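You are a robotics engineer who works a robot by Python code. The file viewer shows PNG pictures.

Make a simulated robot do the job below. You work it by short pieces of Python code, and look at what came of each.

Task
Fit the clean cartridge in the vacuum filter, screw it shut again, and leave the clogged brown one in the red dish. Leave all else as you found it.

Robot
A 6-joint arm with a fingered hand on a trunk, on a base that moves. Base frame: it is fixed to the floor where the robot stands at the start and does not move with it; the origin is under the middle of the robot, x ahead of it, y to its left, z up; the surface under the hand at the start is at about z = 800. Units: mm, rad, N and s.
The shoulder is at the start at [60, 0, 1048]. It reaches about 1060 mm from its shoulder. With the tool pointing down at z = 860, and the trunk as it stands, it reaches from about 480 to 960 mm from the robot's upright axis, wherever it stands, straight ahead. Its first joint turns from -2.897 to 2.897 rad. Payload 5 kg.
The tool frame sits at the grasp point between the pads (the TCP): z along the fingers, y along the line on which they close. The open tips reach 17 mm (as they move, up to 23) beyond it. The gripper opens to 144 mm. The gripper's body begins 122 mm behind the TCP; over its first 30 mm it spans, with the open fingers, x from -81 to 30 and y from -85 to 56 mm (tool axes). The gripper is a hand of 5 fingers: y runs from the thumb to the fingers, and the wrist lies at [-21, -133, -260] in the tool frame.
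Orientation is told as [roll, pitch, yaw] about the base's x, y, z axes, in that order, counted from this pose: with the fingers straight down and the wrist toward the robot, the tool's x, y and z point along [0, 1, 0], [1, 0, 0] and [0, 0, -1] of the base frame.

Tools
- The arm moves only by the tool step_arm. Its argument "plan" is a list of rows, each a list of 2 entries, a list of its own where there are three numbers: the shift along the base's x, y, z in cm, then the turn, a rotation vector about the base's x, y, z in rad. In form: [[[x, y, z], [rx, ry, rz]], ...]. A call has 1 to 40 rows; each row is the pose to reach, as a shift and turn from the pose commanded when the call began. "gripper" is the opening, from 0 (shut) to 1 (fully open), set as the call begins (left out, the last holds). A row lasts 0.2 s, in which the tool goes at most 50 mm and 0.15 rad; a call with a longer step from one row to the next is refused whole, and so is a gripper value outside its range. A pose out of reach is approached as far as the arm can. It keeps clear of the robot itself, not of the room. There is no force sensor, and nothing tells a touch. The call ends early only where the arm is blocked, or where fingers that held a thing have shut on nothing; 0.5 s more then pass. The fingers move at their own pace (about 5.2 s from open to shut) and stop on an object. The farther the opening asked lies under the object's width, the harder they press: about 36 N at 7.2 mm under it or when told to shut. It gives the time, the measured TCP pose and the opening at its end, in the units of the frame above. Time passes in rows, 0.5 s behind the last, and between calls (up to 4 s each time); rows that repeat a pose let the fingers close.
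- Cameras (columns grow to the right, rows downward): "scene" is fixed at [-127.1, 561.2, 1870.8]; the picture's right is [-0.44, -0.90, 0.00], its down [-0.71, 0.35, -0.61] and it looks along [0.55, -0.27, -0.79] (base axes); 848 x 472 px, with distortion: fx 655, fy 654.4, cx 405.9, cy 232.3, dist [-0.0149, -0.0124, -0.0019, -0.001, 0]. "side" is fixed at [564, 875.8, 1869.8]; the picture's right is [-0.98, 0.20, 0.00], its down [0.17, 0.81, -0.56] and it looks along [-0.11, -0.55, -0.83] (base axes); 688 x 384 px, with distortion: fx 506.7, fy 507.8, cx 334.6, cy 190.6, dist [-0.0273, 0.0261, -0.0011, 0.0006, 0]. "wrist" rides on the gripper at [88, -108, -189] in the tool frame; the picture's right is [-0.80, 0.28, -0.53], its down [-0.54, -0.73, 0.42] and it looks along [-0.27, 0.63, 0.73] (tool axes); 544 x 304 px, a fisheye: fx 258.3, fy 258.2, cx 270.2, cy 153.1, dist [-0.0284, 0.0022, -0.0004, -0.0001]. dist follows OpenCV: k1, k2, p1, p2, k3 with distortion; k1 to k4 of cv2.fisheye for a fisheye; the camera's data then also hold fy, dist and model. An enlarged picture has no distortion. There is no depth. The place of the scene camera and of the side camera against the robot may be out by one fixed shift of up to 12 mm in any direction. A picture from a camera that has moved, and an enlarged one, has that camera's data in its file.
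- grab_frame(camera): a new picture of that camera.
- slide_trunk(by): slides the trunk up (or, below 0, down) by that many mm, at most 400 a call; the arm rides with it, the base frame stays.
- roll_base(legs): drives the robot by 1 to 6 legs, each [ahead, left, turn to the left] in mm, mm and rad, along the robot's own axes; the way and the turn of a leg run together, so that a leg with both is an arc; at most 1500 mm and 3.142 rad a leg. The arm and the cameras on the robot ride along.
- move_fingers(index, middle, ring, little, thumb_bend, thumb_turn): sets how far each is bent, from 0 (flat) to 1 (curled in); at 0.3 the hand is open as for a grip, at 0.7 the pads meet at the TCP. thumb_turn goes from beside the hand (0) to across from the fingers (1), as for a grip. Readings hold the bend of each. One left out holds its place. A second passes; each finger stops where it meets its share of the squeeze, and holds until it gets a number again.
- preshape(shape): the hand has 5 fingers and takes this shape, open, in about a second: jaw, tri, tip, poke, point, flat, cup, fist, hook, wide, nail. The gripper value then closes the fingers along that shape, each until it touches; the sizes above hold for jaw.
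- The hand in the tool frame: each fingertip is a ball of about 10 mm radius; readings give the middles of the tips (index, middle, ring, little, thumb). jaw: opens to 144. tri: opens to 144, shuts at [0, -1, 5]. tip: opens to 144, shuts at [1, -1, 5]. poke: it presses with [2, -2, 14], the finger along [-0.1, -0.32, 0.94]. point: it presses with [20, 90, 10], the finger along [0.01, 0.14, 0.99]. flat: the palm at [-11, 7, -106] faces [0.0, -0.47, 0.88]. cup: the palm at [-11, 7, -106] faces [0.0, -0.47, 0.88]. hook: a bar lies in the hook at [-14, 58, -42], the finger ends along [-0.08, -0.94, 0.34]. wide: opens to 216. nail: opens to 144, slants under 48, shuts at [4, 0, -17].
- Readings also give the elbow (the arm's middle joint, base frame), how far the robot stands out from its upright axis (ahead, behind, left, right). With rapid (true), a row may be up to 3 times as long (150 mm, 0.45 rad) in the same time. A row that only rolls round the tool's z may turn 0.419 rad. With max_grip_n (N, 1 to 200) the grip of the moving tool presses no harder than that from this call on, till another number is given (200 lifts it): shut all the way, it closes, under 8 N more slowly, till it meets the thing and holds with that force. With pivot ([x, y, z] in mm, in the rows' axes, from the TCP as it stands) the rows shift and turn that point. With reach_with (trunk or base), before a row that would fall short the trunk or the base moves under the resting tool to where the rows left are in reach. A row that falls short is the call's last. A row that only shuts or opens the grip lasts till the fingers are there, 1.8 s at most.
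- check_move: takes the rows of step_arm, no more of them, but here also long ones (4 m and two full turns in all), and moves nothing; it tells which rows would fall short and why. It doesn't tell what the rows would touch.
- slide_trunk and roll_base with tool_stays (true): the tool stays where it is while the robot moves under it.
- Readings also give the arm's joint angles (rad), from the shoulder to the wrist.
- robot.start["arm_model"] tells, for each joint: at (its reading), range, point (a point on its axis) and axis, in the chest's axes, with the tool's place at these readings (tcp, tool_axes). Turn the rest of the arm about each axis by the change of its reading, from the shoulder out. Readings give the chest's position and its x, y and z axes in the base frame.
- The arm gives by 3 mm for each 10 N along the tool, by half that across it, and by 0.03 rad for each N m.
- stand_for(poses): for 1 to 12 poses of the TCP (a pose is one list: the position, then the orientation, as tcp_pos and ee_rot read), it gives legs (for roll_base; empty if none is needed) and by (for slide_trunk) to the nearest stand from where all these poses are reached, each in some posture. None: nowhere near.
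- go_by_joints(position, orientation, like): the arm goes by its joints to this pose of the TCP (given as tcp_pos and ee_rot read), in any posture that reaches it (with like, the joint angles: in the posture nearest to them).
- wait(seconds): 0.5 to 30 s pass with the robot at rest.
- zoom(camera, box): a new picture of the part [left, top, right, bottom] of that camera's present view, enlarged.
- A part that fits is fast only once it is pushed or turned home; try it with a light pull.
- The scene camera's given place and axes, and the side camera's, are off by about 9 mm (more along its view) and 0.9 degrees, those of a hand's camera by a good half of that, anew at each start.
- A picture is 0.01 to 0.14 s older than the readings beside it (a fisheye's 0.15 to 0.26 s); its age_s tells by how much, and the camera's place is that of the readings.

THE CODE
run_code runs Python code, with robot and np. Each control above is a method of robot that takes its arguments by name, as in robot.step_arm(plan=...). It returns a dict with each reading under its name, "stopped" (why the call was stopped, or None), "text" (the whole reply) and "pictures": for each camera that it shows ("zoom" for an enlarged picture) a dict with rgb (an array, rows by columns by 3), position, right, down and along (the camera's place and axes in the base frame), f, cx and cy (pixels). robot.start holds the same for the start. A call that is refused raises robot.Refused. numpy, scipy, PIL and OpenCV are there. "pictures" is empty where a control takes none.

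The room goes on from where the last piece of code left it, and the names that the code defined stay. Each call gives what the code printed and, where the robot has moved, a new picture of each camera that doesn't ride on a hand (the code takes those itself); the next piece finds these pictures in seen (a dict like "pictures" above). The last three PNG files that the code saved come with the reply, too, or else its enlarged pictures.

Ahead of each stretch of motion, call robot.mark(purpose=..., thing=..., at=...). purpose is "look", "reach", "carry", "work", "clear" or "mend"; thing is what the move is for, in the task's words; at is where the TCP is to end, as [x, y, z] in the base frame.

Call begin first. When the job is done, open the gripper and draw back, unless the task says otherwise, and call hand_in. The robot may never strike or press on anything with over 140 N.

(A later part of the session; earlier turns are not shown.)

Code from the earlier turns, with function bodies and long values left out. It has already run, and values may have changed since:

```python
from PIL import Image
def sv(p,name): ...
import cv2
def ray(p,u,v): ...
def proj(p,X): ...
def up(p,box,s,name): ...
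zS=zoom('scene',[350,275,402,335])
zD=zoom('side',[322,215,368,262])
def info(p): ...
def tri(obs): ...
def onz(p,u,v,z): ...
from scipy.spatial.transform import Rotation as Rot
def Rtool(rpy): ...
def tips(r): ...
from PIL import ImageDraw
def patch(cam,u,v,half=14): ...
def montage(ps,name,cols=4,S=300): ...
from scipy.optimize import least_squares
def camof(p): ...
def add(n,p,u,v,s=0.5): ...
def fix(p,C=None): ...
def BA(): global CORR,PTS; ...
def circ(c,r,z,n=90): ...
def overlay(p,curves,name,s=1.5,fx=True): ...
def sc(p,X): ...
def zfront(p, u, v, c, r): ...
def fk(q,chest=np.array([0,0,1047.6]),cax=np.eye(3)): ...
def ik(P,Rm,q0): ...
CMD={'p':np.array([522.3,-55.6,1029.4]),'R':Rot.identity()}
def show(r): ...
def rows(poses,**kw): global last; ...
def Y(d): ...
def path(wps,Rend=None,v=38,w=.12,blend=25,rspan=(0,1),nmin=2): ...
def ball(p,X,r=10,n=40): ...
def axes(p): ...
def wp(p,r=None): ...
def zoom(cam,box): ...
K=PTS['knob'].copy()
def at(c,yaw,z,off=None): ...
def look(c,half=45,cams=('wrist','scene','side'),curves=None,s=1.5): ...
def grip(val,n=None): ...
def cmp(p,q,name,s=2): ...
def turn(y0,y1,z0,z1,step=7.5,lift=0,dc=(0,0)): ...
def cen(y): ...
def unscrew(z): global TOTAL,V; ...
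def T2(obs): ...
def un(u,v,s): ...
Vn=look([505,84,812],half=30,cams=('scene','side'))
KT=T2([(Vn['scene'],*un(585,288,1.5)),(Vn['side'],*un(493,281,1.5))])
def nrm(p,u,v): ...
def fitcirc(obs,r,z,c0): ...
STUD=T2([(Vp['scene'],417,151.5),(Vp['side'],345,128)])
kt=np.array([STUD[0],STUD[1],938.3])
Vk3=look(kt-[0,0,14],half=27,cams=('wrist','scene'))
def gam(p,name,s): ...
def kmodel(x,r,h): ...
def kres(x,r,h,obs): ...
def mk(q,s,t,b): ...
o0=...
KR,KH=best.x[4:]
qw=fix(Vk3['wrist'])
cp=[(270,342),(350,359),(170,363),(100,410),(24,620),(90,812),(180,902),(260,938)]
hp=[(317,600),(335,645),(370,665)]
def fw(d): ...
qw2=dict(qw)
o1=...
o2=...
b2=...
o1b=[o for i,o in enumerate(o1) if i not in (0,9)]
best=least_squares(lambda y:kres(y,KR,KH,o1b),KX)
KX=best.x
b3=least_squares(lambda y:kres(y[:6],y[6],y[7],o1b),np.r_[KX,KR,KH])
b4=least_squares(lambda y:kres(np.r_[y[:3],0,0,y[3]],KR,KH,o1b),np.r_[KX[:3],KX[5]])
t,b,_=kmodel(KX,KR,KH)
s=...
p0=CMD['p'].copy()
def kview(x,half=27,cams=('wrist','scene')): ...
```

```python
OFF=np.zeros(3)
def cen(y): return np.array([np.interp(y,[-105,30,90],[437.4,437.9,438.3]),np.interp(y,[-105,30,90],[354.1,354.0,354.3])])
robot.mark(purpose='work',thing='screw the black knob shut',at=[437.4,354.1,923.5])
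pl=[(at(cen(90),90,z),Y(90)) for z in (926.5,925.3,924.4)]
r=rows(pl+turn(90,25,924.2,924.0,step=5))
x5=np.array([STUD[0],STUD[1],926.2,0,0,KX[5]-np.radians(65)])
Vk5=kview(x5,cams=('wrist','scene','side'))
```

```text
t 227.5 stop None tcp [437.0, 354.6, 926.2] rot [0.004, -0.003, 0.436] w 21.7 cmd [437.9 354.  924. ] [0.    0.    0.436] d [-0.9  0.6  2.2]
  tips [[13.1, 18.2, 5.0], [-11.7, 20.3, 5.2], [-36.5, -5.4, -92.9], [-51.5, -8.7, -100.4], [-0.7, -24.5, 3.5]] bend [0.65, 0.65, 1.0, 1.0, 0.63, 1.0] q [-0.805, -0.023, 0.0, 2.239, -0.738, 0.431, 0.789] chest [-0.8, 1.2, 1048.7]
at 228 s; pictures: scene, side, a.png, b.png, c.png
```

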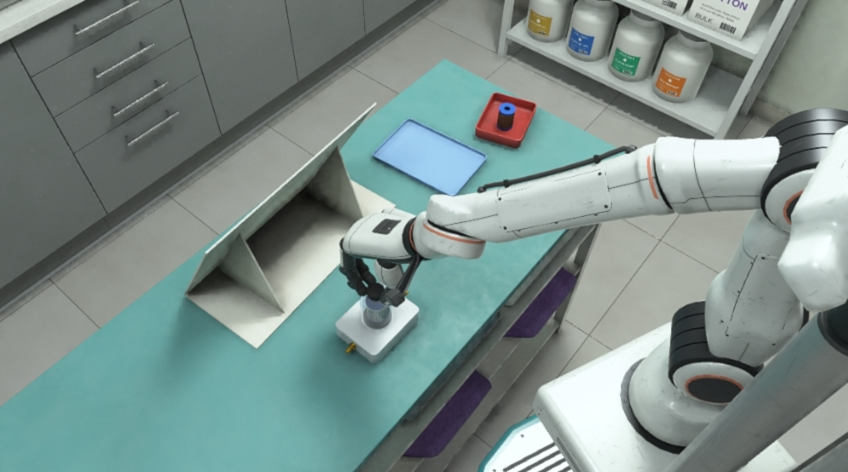

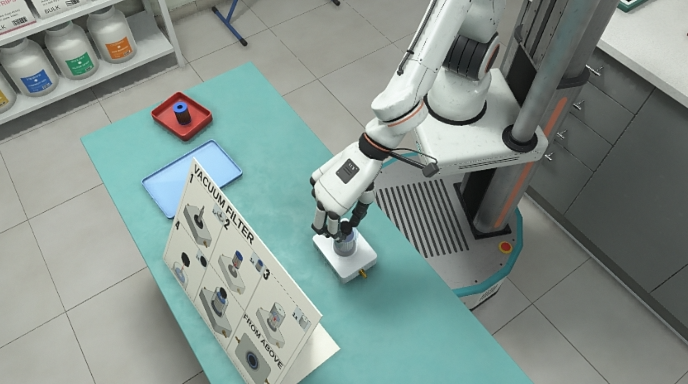

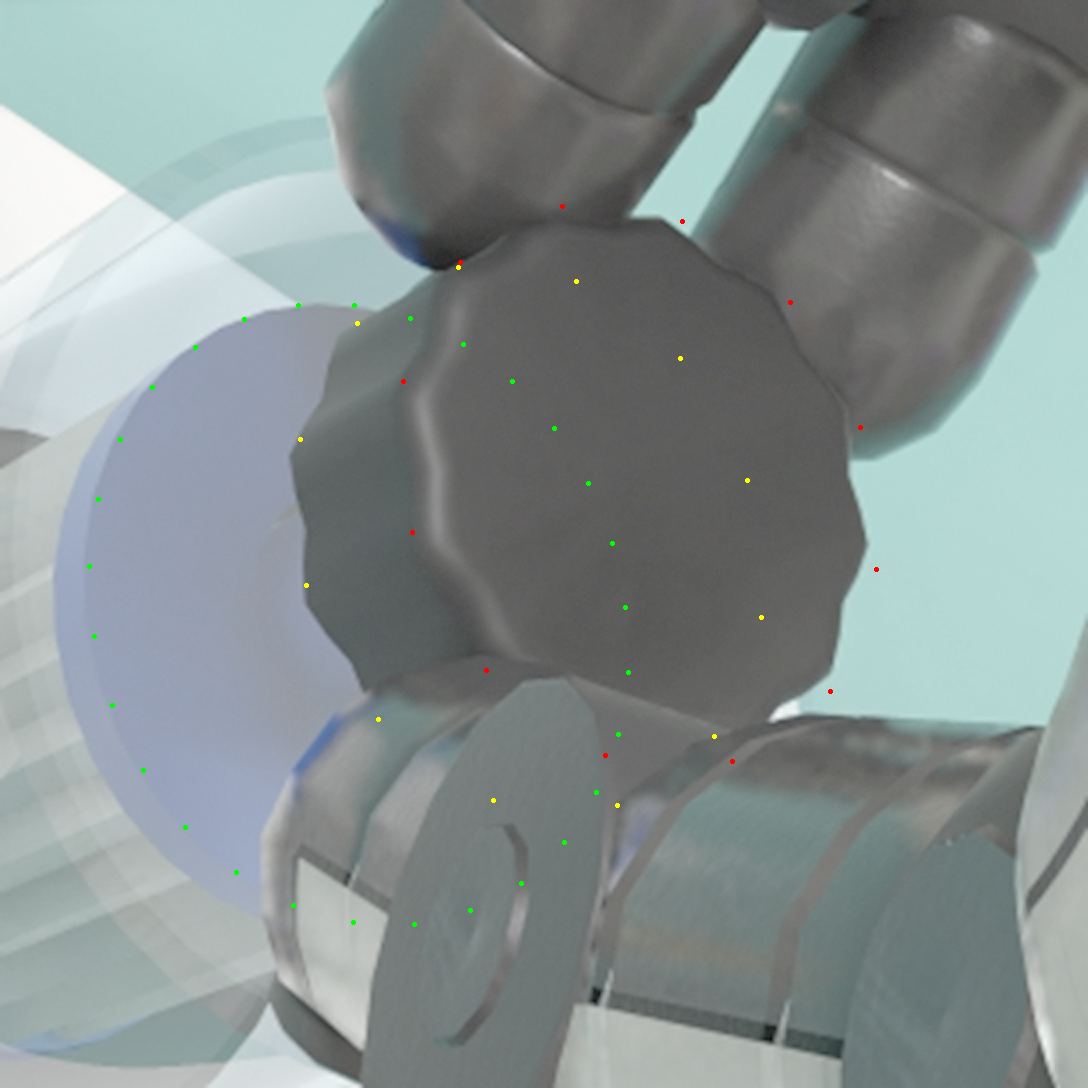

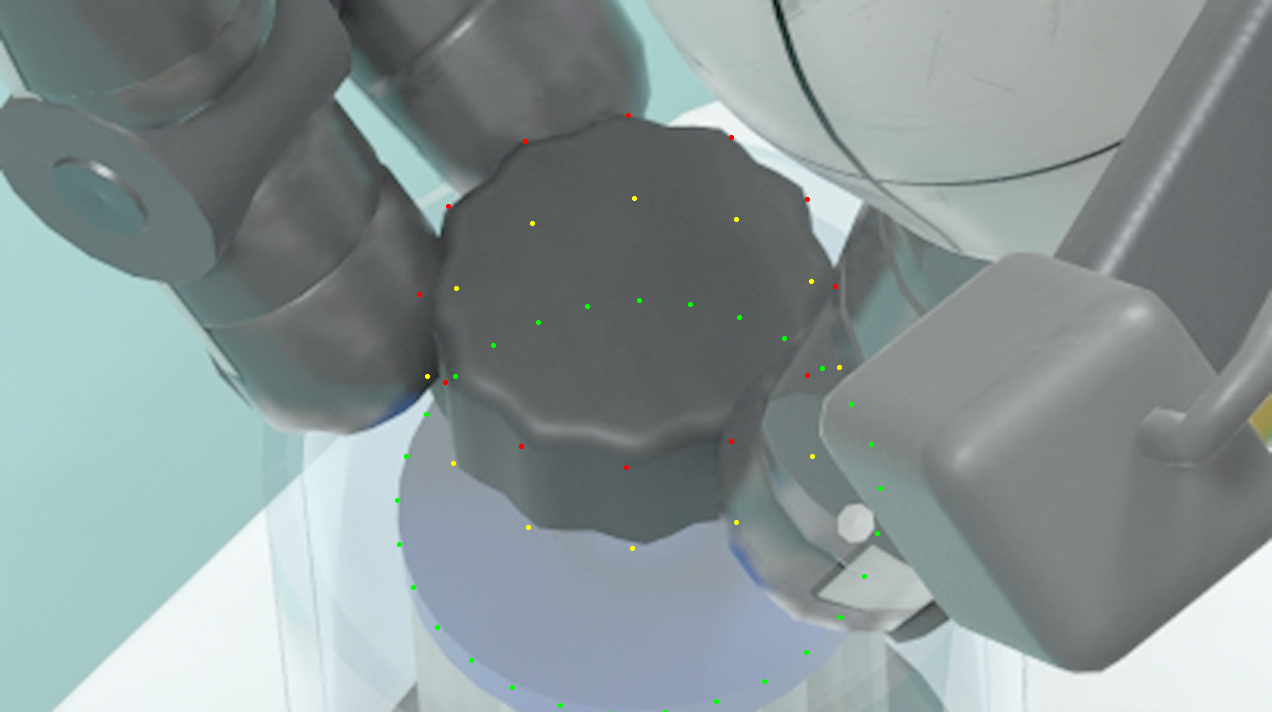

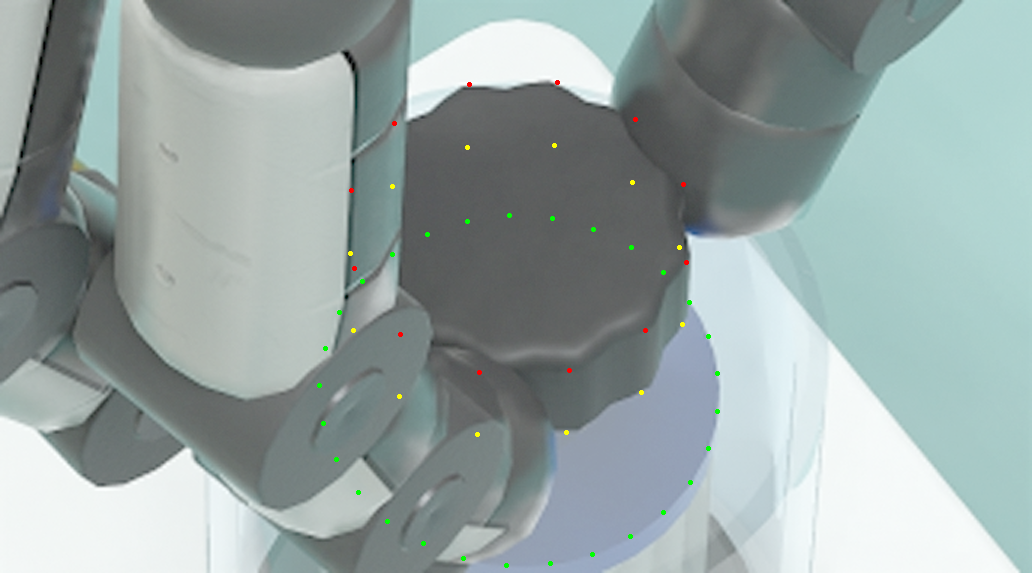

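```python
r=rows(turn(25,-140,924.0,923.7,step=7))
Va=look(K,cams=('wrist',));zSa=zoom('scene',[350,275,402,335]);zDa=zoom('side',[322,215,368,262])
wa=robot.zoom(camera='wrist',box=[215,160,315,260])['pictures']['zoom']
r=rows([(at(cen(-140),-140,z),Y(-140)) for z in (925,926.3)])
wb=robot.zoom(camera='wrist',box=[215,160,315,260])['pictures']['zoom']
zSb=zoom('scene',[350,275,402,335]);zDb=zoom('side',[322,215,368,262])
cmp(wa,wb,'a.png',1.5);cmp(zSa,zSb,'b.png',1.5);cmp(zDa,zDb,'c.png',2);SCREW=230
```

```text
t 233.0 stop None tcp [436.7, 352.2, 925.0] rot [0.003, -0.004, -2.442] w 21.6 cmd [437.4 354.1 923.7] [ 0.     0.    -2.443] d [-0.7 -1.9  1.3]
  tips [[13.1, 18.2, 5.0], [-11.7, 20.3, 5.2], [-36.5, -5.4, -92.9], [-51.5, -8.7, -100.4], [-0.7, -24.5, 3.5]] bend [0.66, 0.65, 1.0, 1.0, 0.63, 1.0] q [-0.773, 0.684, 0.0, 1.255, -0.831, 2.351, 2.34] chest [-0.1, 1.4, 1048.7]
t 233.5 stop None tcp [438.5, 352.4, 926.6] rot [0.002, 0.0, -2.446] w 21.2 cmd [437.4 354.1 926.3] [ 0.     0.    -2.443] d [ 1.1 -1.7  0.3]
  tips [[13.1, 18.2, 5.0], [-11.7, 20.3, 5.2], [-36.5, -5.4, -92.9], [-51.5, -8.7, -100.4], [-0.7, -24.5, 3.5]] bend [0.65, 0.65, 1.0, 1.0, 0.63, 1.0] q [-0.773, 0.677, 0.0, 1.26, -0.822, 2.339, 2.347] chest [-0.0, 1.5, 1048.6]
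at 233 s; pictures: scene, side, a.png, b.png, c.png
```

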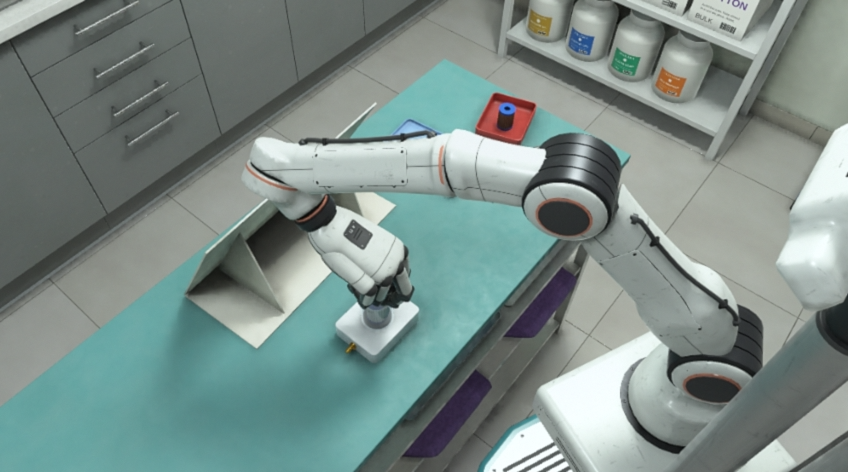

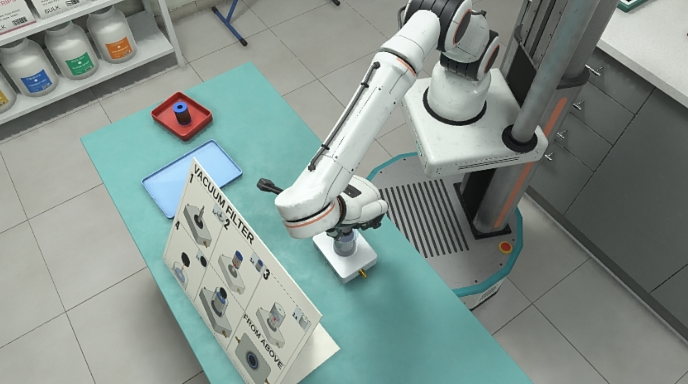

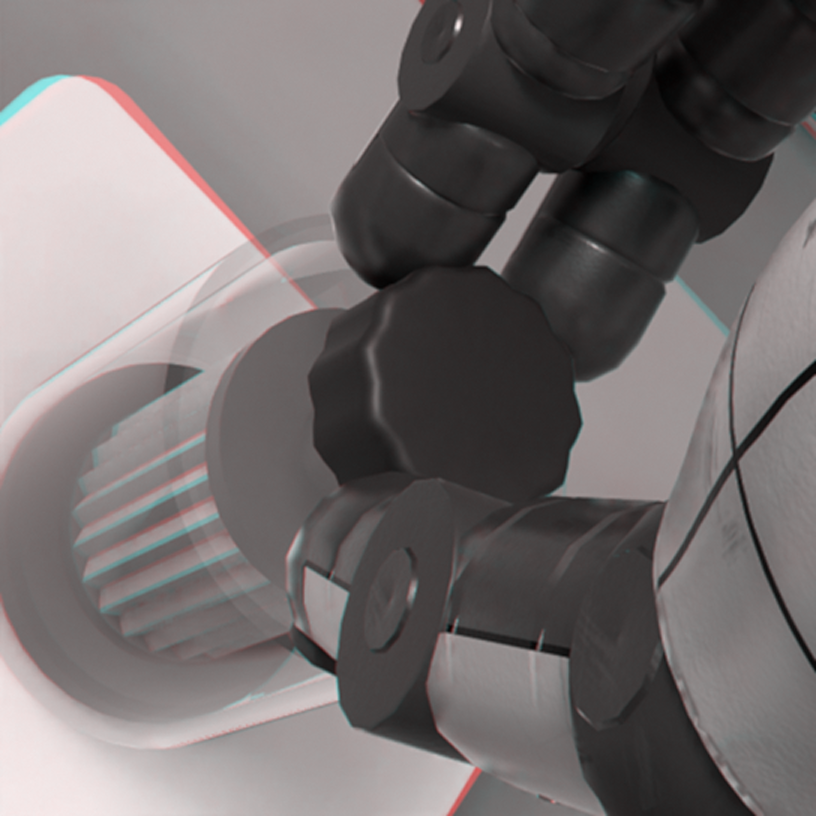

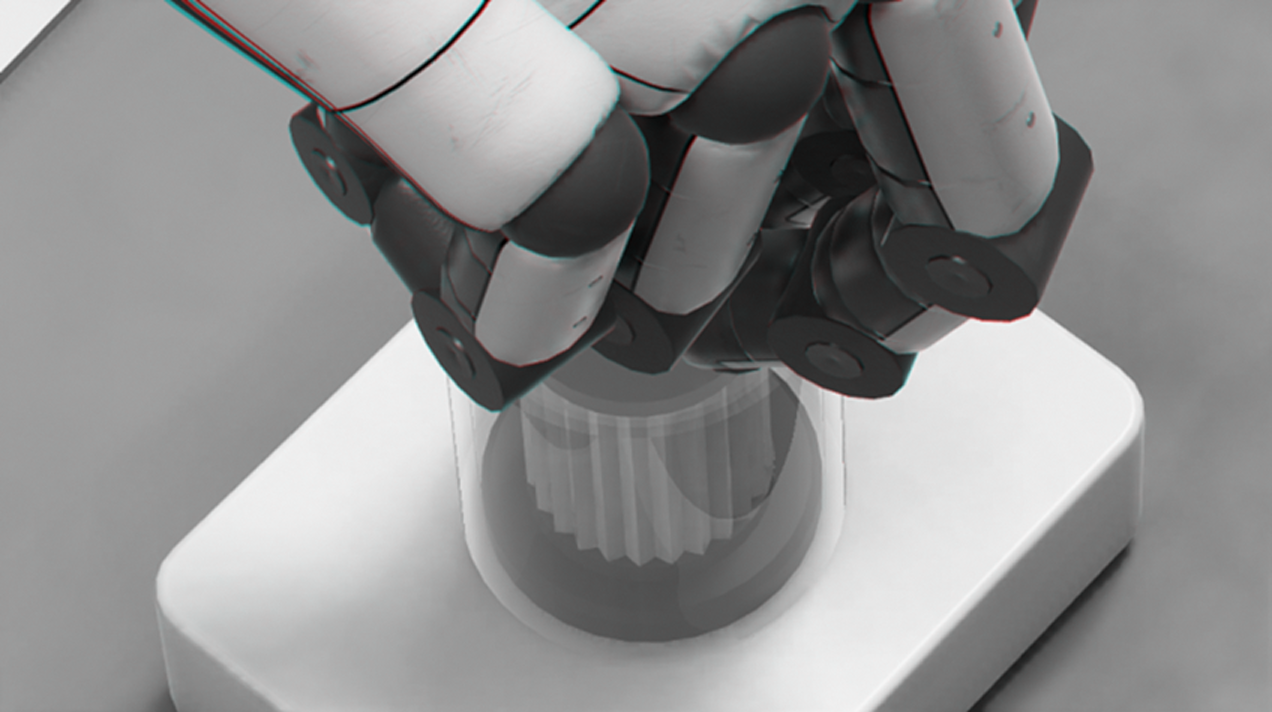

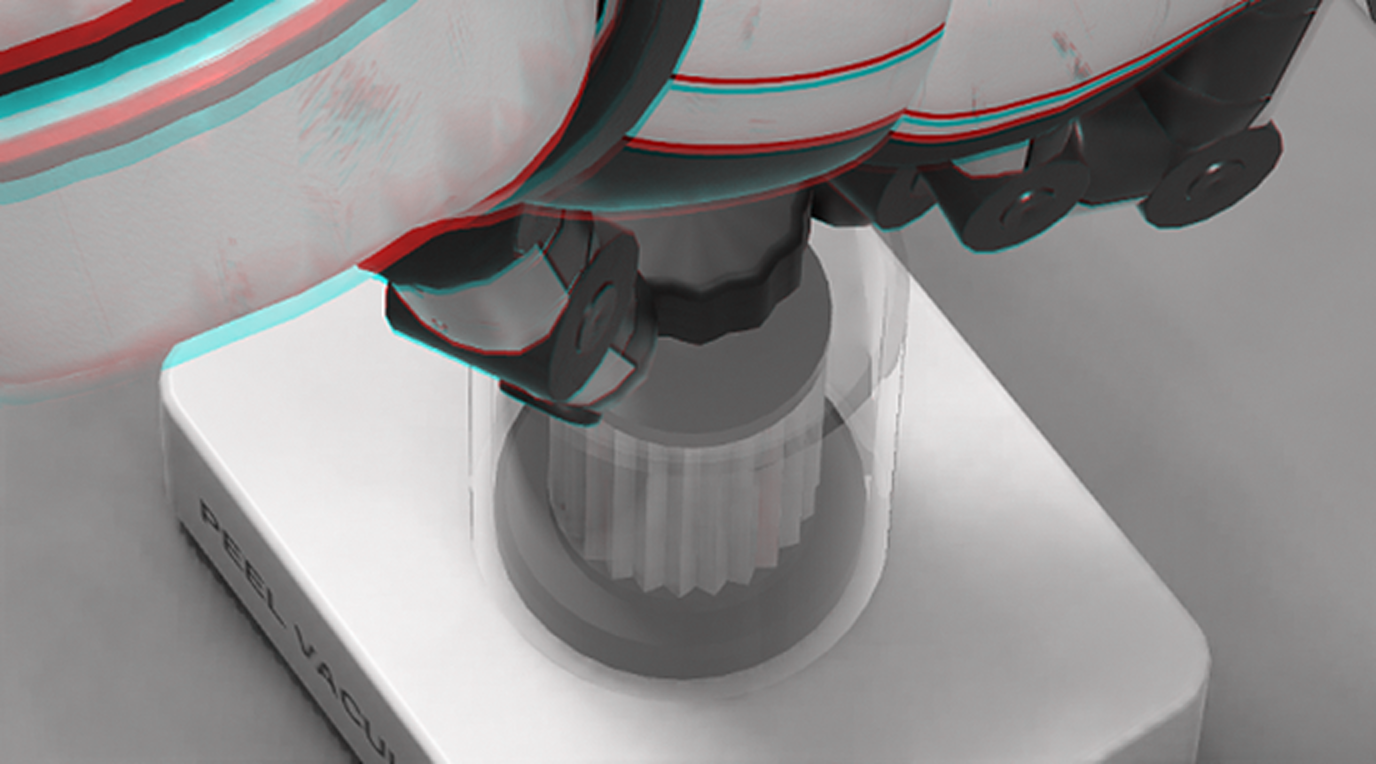

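```python
def cen(y): return np.array([np.interp(y,[-105,30,135],[437.4,437.8,437.7]),np.interp(y,[-105,30,135],[354.2,354.1,354.6])])
SH=[zDb]
def screw(z):
    global SCREW
    grip(0.30)
    rows(turn(-140,135,CMD['p'][2],z,step=8))
    grip(0,20)
    r=rows(turn(135,-140,z,z-1.2,step=7.5));SCREW+=275
    p=zoom('side',[322,215,368,262]);cmp(SH[-1],p,'a.png',2);SH.append(p);print('screwed',SCREW)
screw(925.6)
```

```text
t 235.2 stop None tcp [438.1, 352.4, 926.2] rot [0.0, 0.002, -2.444] w 41.8 cmd [437.4 354.1 926.3] [ 0.     0.    -2.443] d [ 0.7 -1.7 -0.1]
  tips [[12.6, 30.2, 6.2], [-11.2, 31.3, 4.8], [-34.3, -11.0, -80.6], [-52.0, -10.5, -88.3], [0.6, -32.5, 5.3]] bend [0.58, 0.58, 0.96, 0.96, 0.59, 1.0] q [-0.771, 0.675, 0.0, 1.264, -0.82, 2.339, 2.347] chest [1.1, 1.3, 1047.0]
t 243.1 stop None tcp [439.1, 353.7, 925.6] rot [-0.005, -0.001, 2.361] w 41.8 cmd [437.7 354.6 925.6] [0.    0.    2.356] d [ 1.4 -0.9  0. ]
  tips [[13.3, 31.9, 6.6], [-11.2, 31.3, 4.8], [-35.4, -9.4, -77.7], [-51.5, -12.7, -87.3], [0.6, -32.5, 5.3]] bend [0.58, 0.58, 0.95, 0.96, 0.59, 1.0] q [-0.511, 0.424, 0.0, 1.658, 0.178, 1.573, -2.562] chest [1.2, 1.0, 1047.0]
t 244.8 stop None tcp [440.0, 352.9, 925.5] rot [0.0, 0.0, 2.354] w 21.8 cmd [437.7 354.6 925.6] [0.    0.    2.356] d [ 2.3 -1.7 -0.1]
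  tips [[11.9, 20.9, 5.7], [-12.3, 19.4, 4.5], [-34.5, -9.8, -86.4], [-51.3, -9.2, -95.5], [-0.1, -23.0, 4.4]] bend [0.64, 0.65, 0.99, 1.0, 0.64, 1.0] q [-0.51, 0.424, 0.0, 1.656, 0.178, 1.573, -2.559] chest [1.2, 0.8, 1047.0]
t 253.2 stop None tcp [437.7, 354.2, 924.5] rot [0.0, -0.005, -2.446] w 21.2 cmd [437.4 354.2 924.4] [ 0.     0.    -2.443] d [0.3 0.  0.1]
  tips [[13.1, 20.3, 3.9], [-12.3, 19.4, 4.5], [-35.6, -6.7, -93.1], [-52.8, -7.9, -100.6], [-0.1, -23.0, 4.4]] bend [0.64, 0.65, 1.0, 1.0, 0.64, 1.0] q [-0.771, 0.686, 0.0, 1.251, -0.822, 2.347, 2.344] chest [1.2, 1.4, 1047.0]
screwed 505
at 253 s; pictures: scene, side, a.png
```

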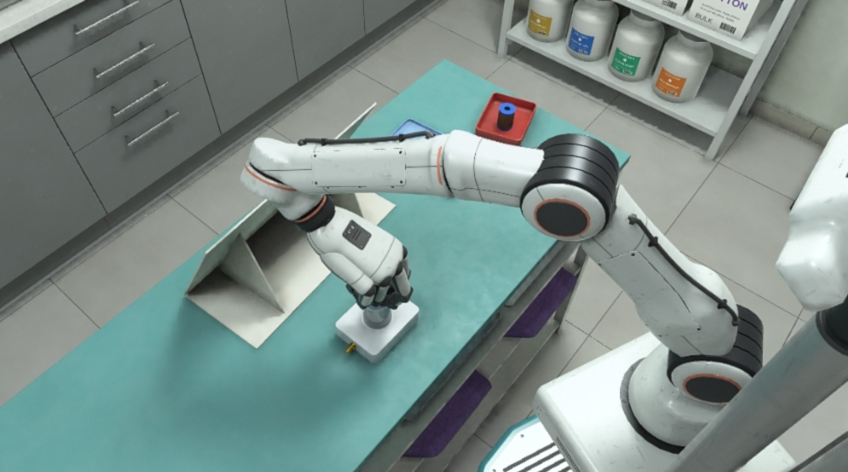

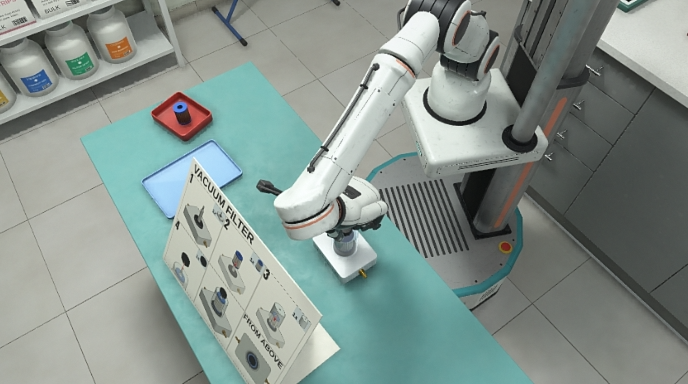

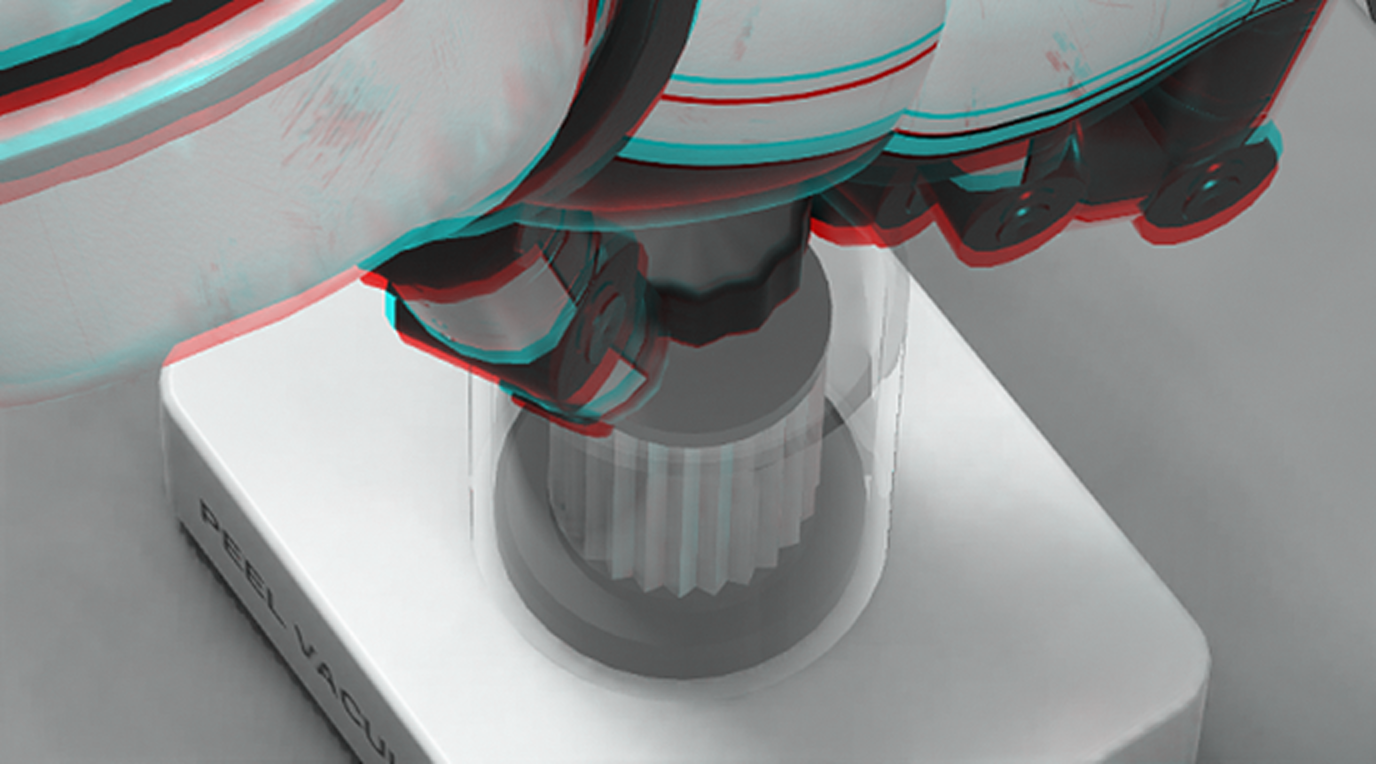

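```python
def edgepts(p,xs,y0,y1):
    g=p['rgb'][:,:,2].astype(float);out=[]
    for x in xs:
        c=g[y0:y1,x];d=np.diff(c);i=np.argmax(d);lo=max(i-2,0);w=np.clip(d[lo:i+3],0,None);out.append((x,y0+.5+(w*np.arange(lo,lo+len(w))).sum()/w.sum()))
    return np.array(out)
def kheight(p,xs=range(339,384),y0=152,y1=186,c=None):
    c=STUD if c is None else c
    E=edgepts(p,xs,y0,y1);q=fix(p)
    def f(y):
        a=y[1]+np.arange(25)*np.pi/12;rr=np.where(np.arange(25)%2==0,15.8,14.75)
        P=proj(q,np.c_[c[0]+rr*np.cos(a),c[1]+rr*np.sin(a),np.full(25,y[0])])[:24];cc=P.mean(0);P=P[P[:,1]>cc[1]];P=P[np.argsort(P[:,0])]
        return np.interp(E[:,0],P[:,0],P[:,1])-E[:,1]
    s=min((least_squares(f,[912,ph],loss='soft_l1',f_scale=.3) for ph in np.arange(0,.52,.08)),key=lambda s:s.cost)
    return round(s.x[0],2),round(np.degrees(s.x[1])%30,1),round(np.std(s.fun),2)
print(kheight(zD),[kheight(p) for p in [zDa]+SH])
```

```text
(np.float64(910.52), np.float64(24.6), np.float64(0.4)) [(np.float64(913.74), np.float64(23.9), np.float64(0.28)), (np.float64(913.73), np.float64(23.4), np.float64(0.28)), (np.float64(913.02), np.float64(22.4), np.float64(0.33))]
at 253 s; pictures: none, as the robot has not moved
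```

```python
screw(925.2);h1=kheight(SH[-1]);print(h1)
if h1[0]>911.8:
    screw(924.8);print(kheight(SH[-1]))
cmp(zD,SH[-1],'a.png',2)
```

```text
t 254.8 stop None tcp [437.8, 353.1, 922.6] rot [0.0, -0.005, -2.446] w 43.8 cmd [437.4 354.2 924.4] [ 0.     0.    -2.443] d [ 0.4 -1.1 -1.8]
  tips [[11.8, 30.9, 4.8], [-12.0, 31.9, 4.4], [-34.3, -9.3, -78.9], [-51.8, -11.0, -90.1], [-0.1, -34.0, 4.1]] bend [0.58, 0.58, 0.95, 0.97, 0.58, 1.0] q [-0.771, 0.686, 0.0, 1.255, -0.82, 2.342, 2.344] chest [1.1, 1.3, 1047.0]
t 262.6 stop None tcp [438.3, 354.5, 925.5] rot [-0.005, -0.001, 2.359] w 43.7 cmd [437.7 354.6 925.2] [0.    0.    2.356] d [ 0.6 -0.1  0.3]
  tips [[11.8, 30.9, 4.8], [-12.0, 31.9, 4.4], [-34.3, -9.3, -78.9], [-51.4, -10.4, -88.8], [-0.1, -34.0, 4.1]] bend [0.58, 0.58, 0.95, 0.96, 0.58, 1.0] q [-0.513, 0.421, 0.0, 1.663, 0.182, 1.566, -2.56] chest [1.2, 1.0, 1047.0]
t 264.5 stop None tcp [437.8, 353.1, 925.4] rot [-0.002, 0.002, 2.354] w 24.5 cmd [437.7 354.6 925.2] [0.    0.    2.356] d [ 0.1 -1.5  0.2]
  tips [[12.2, 19.9, 4.1], [-12.7, 19.4, 5.0], [-35.1, -10.3, -85.8], [-51.4, -10.6, -95.9], [-0.3, -25.6, 3.6]] bend [0.65, 0.65, 0.99, 1.0, 0.62, 1.0] q [-0.511, 0.421, 0.0, 1.665, 0.183, 1.566, -2.555] chest [1.2, 0.9, 1047.0]
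t 272.8 stop None tcp [437.9, 353.9, 924.4] rot [0.005, -0.005, -2.443] w 22.2 cmd [437.4 354.2 924. ] [ 0.     0.    -2.443] d [ 0.5 -0.3  0.4]
  tips [[13.0, 19.0, 4.6], [-13.3, 18.2, 5.3], [-35.9, -6.3, -92.8], [-53.1, -7.0, -99.5], [0.1, -23.6, 4.0]] bend [0.65, 0.66, 1.0, 1.0, 0.63, 1.0] q [-0.775, 0.682, 0.0, 1.258, -0.827, 2.346, 2.346] chest [1.3, 1.5, 1047.0]
screwed 780
(np.float64(912.22), np.float64(21.1), np.float64(0.34))
t 274.2 stop None tcp [437.4, 352.8, 925.9] rot [0.001, 0.003, -2.444] w 43.9 cmd [437.4 354.2 924. ] [ 0.     0.    -2.443] d [ 0.  -1.4  1.9]
  tips [[12.0, 31.5, 5.0], [-11.6, 32.2, 5.2], [-34.5, -8.8, -81.8], [-52.5, -12.3, -88.5], [0.7, -32.6, 4.0]] bend [0.58, 0.58, 0.96, 0.97, 0.58, 1.0] q [-0.773, 0.675, 0.0, 1.267, -0.815, 2.33, 2.353] chest [1.1, 1.3, 1047.0]
t 282.4 stop None tcp [438.8, 354.1, 925.3] rot [-0.001, -0.003, 2.353] w 43.9 cmd [437.7 354.6 924.8] [0.    0.    2.356] d [ 1.1 -0.5  0.5]
  tips [[12.0, 31.5, 5.0], [-11.6, 32.2, 5.2], [-34.7, -9.5, -77.3], [-52.5, -12.0, -88.0], [0.7, -32.6, 4.0]] bend [0.58, 0.58, 0.95, 0.96, 0.58, 1.0] q [-0.51, 0.426, 0.0, 1.658, 0.18, 1.573, -2.56] chest [1.2, 0.9, 1047.0]
t 284.4 stop None tcp [438.6, 354.0, 925.1] rot [0.001, -0.003, 2.351] w 23.1 cmd [437.7 354.6 924.8] [0.    0.    2.356] d [ 0.9 -0.6  0.3]
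  tips [[12.8, 20.1, 6.1], [-12.3, 18.5, 5.0], [-34.8, -9.9, -87.1], [-51.9, -9.2, -94.5], [-0.3, -23.7, 3.5]] bend [0.64, 0.65, 0.99, 1.0, 0.63, 1.0] q [-0.51, 0.426, 0.0, 1.66, 0.182, 1.571, -2.559] chest [1.1, 0.9, 1047.0]
t 292.7 stop None tcp [437.3, 354.6, 925.1] rot [0.008, -0.003, -2.44] w 21.1 cmd [437.4 354.2 923.6] [ 0.     0.    -2.443] d [-0.1  0.4  1.5]
  tips [[12.7, 18.8, 6.1], [-12.9, 19.0, 5.1], [-36.2, -6.0, -93.1], [-52.5, -9.0, -100.4], [-0.9, -23.7, 4.3]] bend [0.65, 0.65, 1.0, 1.0, 0.63, 1.0] q [-0.775, 0.682, 0.0, 1.258, -0.827, 2.342, 2.346] chest [1.0, 1.6, 1047.1]
screwed 1055
(np.float64(911.49), np.float64(22.1), np.float64(0.35))
at 293 s; pictures: scene, side, a.png
```

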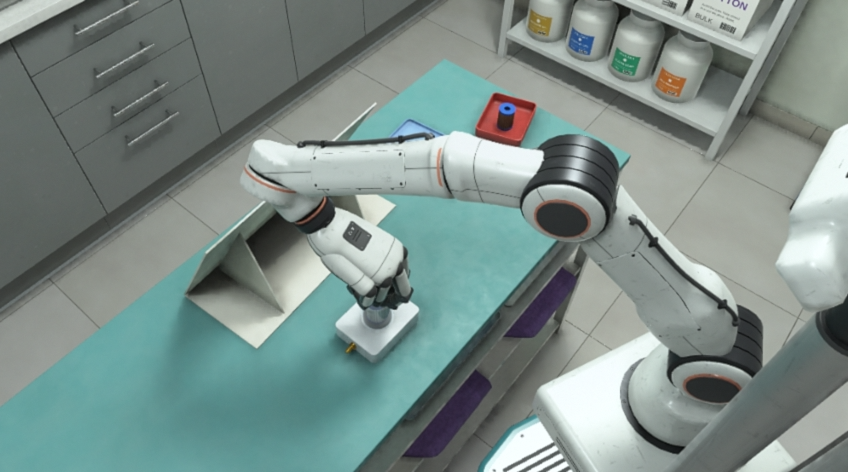

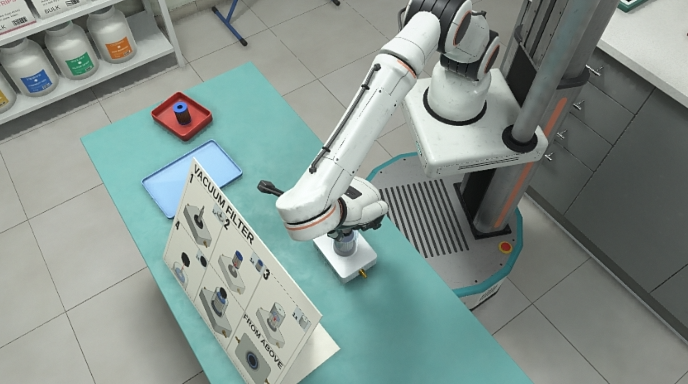

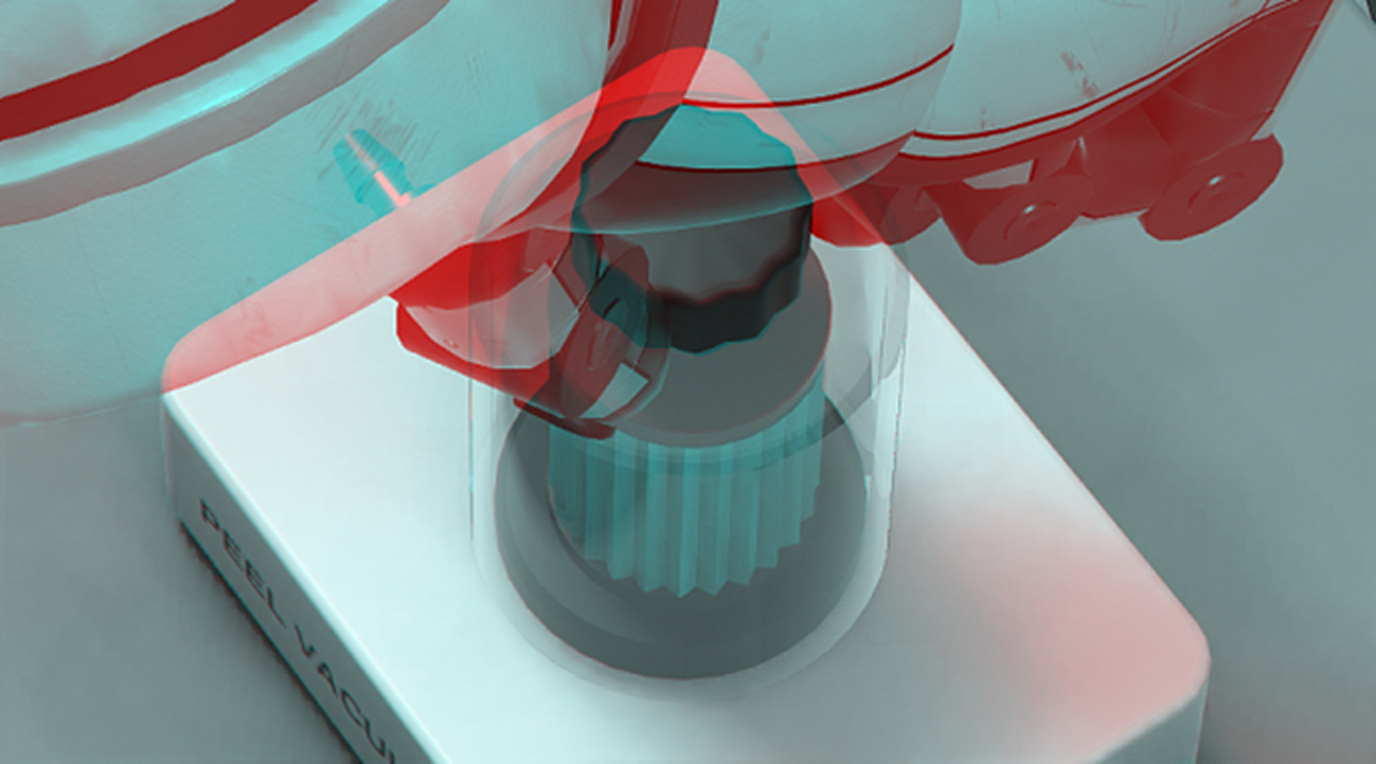

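```python
grip(0.30)
rows(turn(-140,100,CMD['p'][2],924.2,step=8))
grip(0,20)
r=rows(turn(100,-140,924.2,923.1,step=7.5));SCREW+=240
p=zoom('side',[322,215,368,262]);SH.append(p);print(kheight(p));cmp(zD,p,'a.png',2)
```

```text
t 294.4 stop None tcp [437.6, 352.4, 923.9] rot [-0.001, -0.004, -2.444] w 43.8 cmd [437.4 354.2 923.6] [ 0.     0.    -2.443] d [ 0.2 -1.8  0.3]
  tips [[13.3, 32.4, 6.7], [-12.1, 32.2, 4.4], [-35.1, -8.9, -78.5], [-52.0, -10.8, -89.7], [0.5, -33.2, 3.6]] bend [0.58, 0.58, 0.95, 0.97, 0.58, 1.0] q [-0.771, 0.682, 0.0, 1.26, -0.82, 2.34, 2.344] chest [1.2, 1.3, 1047.0]
t 301.5 stop None tcp [439.1, 353.2, 924.3] rot [-0.004, 0.0, 1.742] w 43.8 cmd [437.7 354.4 924.2] [0.    0.    1.745] d [ 1.4 -1.2  0.1]
  tips [[13.3, 32.4, 6.7], [-12.1, 32.2, 4.4], [-34.8, -10.0, -79.1], [-51.0, -12.3, -87.6], [0.5, -33.2, 3.6]] bend [0.58, 0.58, 0.95, 0.96, 0.58, 1.0] q [-0.49, 0.22, 0.0, 1.946, 0.511, 1.073, -2.028] chest [0.9, 0.8, 1047.0]
t 303.2 stop None tcp [438.9, 353.2, 924.2] rot [-0.002, -0.002, 1.741] w 22.0 cmd [437.7 354.4 924.2] [0.    0.    1.745] d [ 1.2 -1.2  0. ]
  tips [[11.8, 19.1, 5.4], [-11.6, 18.0, 5.1], [-35.0, -9.3, -85.2], [-51.4, -9.9, -93.9], [0.4, -25.3, 3.9]] bend [0.64, 0.66, 0.98, 0.99, 0.62, 1.0] q [-0.49, 0.22, 0.0, 1.948, 0.513, 1.073, -2.025] chest [0.9, 0.9, 1047.0]
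t 310.4 stop None tcp [436.7, 353.2, 924.3] rot [0.005, 0.001, -2.443] w 21.5 cmd [437.4 354.2 923.1] [ 0.     0.    -2.443] d [-0.7 -1.   1.2]
  tips [[11.8, 19.1, 5.4], [-13.2, 17.9, 4.8], [-35.4, -6.1, -92.9], [-53.2, -8.3, -99.9], [-0.2, -24.4, 4.5]] bend [0.65, 0.66, 1.0, 1.0, 0.62, 1.0] q [-0.775, 0.681, 0.0, 1.26, -0.822, 2.335, 2.353] chest [0.7, 1.3, 1047.0]
(np.float64(910.83), np.float64(23.7), np.float64(0.31))
at 310 s; pictures: scene, side, a.png
```

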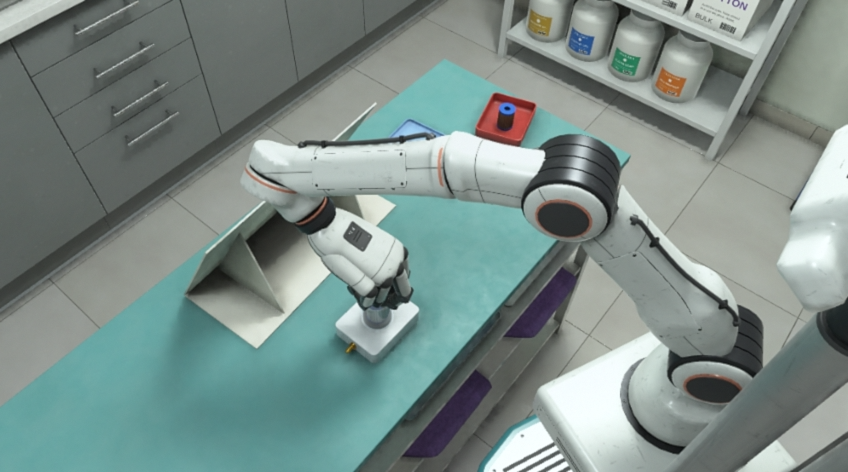

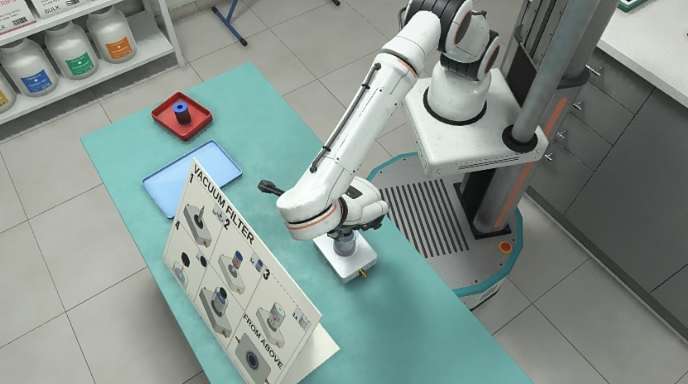

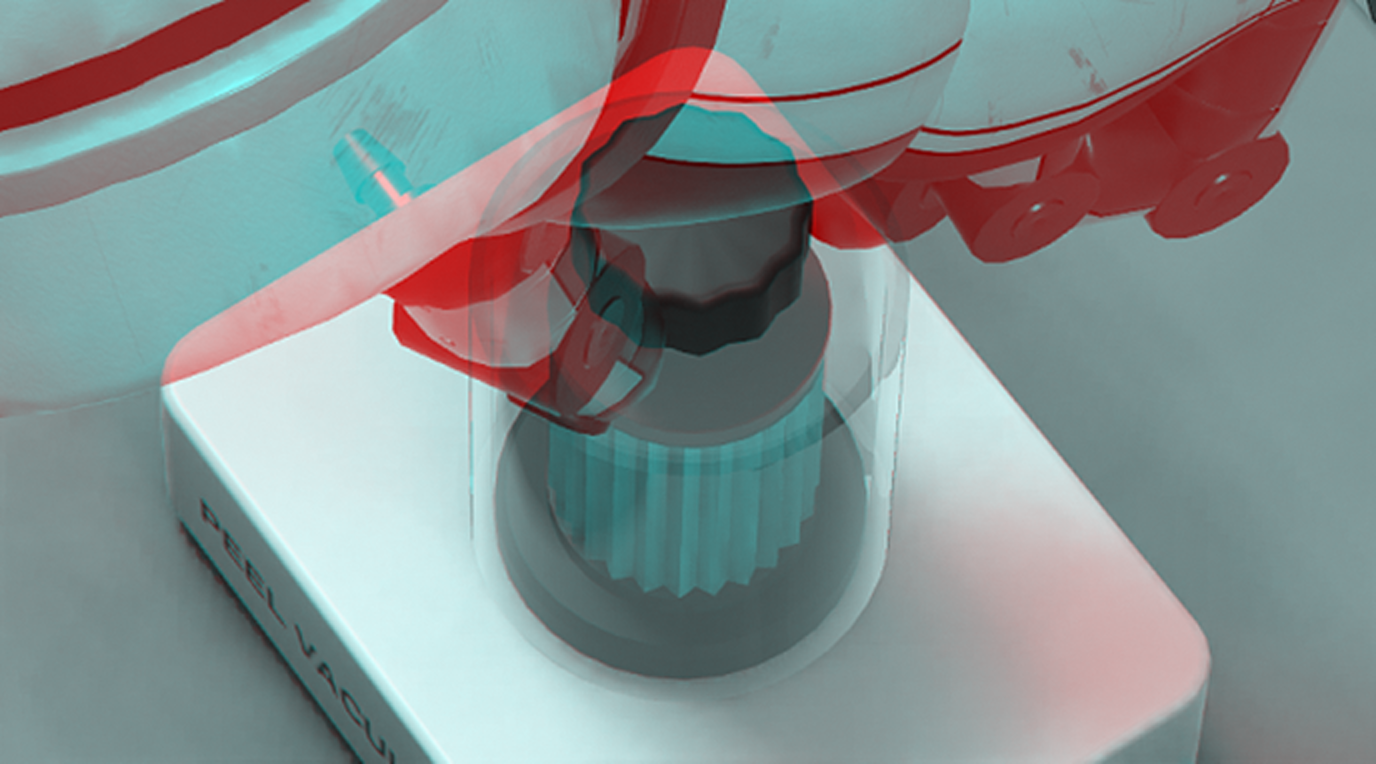

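```python
def baseang(p):
    g=p['rgb'][:,:,0].astype(float);P=[]
    for y in range(215,300,3):
        xc=int(470+(y-160)*0.83);c=g[y,xc-35:xc+35];d=-np.diff(c);i=np.argmax(d);lo=max(i-2,0);w=np.clip(d[lo:i+3],0,None)
        P.append(onz(fix(p),xc-35+.5+(w*np.arange(lo,lo+len(w))).sum()/w.sum(),y,837)[:2])
    P=np.array(P);v=np.linalg.svd(P-P.mean(0))[2][0];v*=np.sign(v[1]);return round(float(np.degrees(np.arctan2(v[1],v[0]))),2)
A0=baseang(zD);print(A0,[baseang(p) for p in SH])
grip(0.30)
rows(turn(-140,100,CMD['p'][2],924.0,step=8))
grip(0,25)
r=rows(turn(100,20,924.0,922.6,step=6));yaw=20
p=zoom('side',[322,215,368,262]);FH=[(yaw,p)];print(kheight(p),baseang(p)-A0);cmp(zD,p,'a.png',2)
```

```text
113.21 [113.37, 113.37, 113.37, 113.36, 113.34]
t 311.9 stop None tcp [439.3, 352.5, 923.1] rot [0.001, 0.0, -2.443] w 44.2 cmd [437.4 354.2 923.1] [ 0.     0.    -2.443] d [ 1.9 -1.7  0. ]
  tips [[11.5, 31.6, 6.3], [-12.9, 32.3, 5.2], [-35.4, -10.1, -82.2], [-51.2, -12.7, -89.3], [-0.4, -33.3, 4.0]] bend [0.58, 0.58, 0.97, 0.97, 0.57, 1.0] q [-0.771, 0.684, 0.0, 1.26, -0.817, 2.334, 2.349] chest [1.2, 1.3, 1047.0]
t 318.9 stop None tcp [438.9, 353.8, 926.1] rot [-0.005, -0.001, 1.749] w 44.2 cmd [437.7 354.4 924. ] [0.    0.    1.745] d [ 1.2 -0.6  2.1]
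  tips [[11.5, 31.6, 6.3], [-12.9, 32.3, 5.2], [-35.3, -9.9, -79.2], [-52.8, -11.9, -88.6], [-0.4, -33.3, 4.0]] bend [0.58, 0.58, 0.95, 0.96, 0.57, 1.0] q [-0.49, 0.22, 0.0, 1.948, 0.513, 1.077, -2.039] chest [1.0, 0.8, 1047.0]
t 320.8 stop None tcp [438.0, 353.3, 924.0] rot [-0.001, -0.001, 1.745] w 23.9 cmd [437.7 354.4 924. ] [0.    0.    1.745] d [ 0.3 -1.1  0. ]
  tips [[11.8, 20.0, 5.4], [-14.0, 19.9, 4.6], [-34.3, -10.2, -86.6], [-51.5, -10.4, -93.4], [-0.1, -23.1, 4.2]] bend [0.64, 0.65, 0.98, 1.0, 0.63, 1.0] q [-0.489, 0.222, 0.0, 1.948, 0.511, 1.077, -2.035] chest [0.9, 0.5, 1046.9]
t 324.4 stop None tcp [437.6, 354.2, 924.1] rot [0.0, -0.004, 0.348] w 24.0 cmd [437.8 354.1 922.6] [0.    0.    0.349] d [-0.2  0.1  1.5]
  tips [[11.8, 20.0, 5.4], [-12.1, 20.1, 4.8], [-34.6, -5.9, -93.4], [-52.9, -7.4, -99.7], [-0.8, -23.1, 4.2]] bend [0.65, 0.65, 1.0, 1.0, 0.63, 1.0] q [-0.836, -0.01, 0.0, 2.234, -0.869, 0.497, 0.969] chest [0.4, 0.6, 1047.0]
(np.float64(910.51), np.float64(6.5), np.float64(2.66)) 0.12000000000000455
at 324 s; pictures: scene, side, a.png
```

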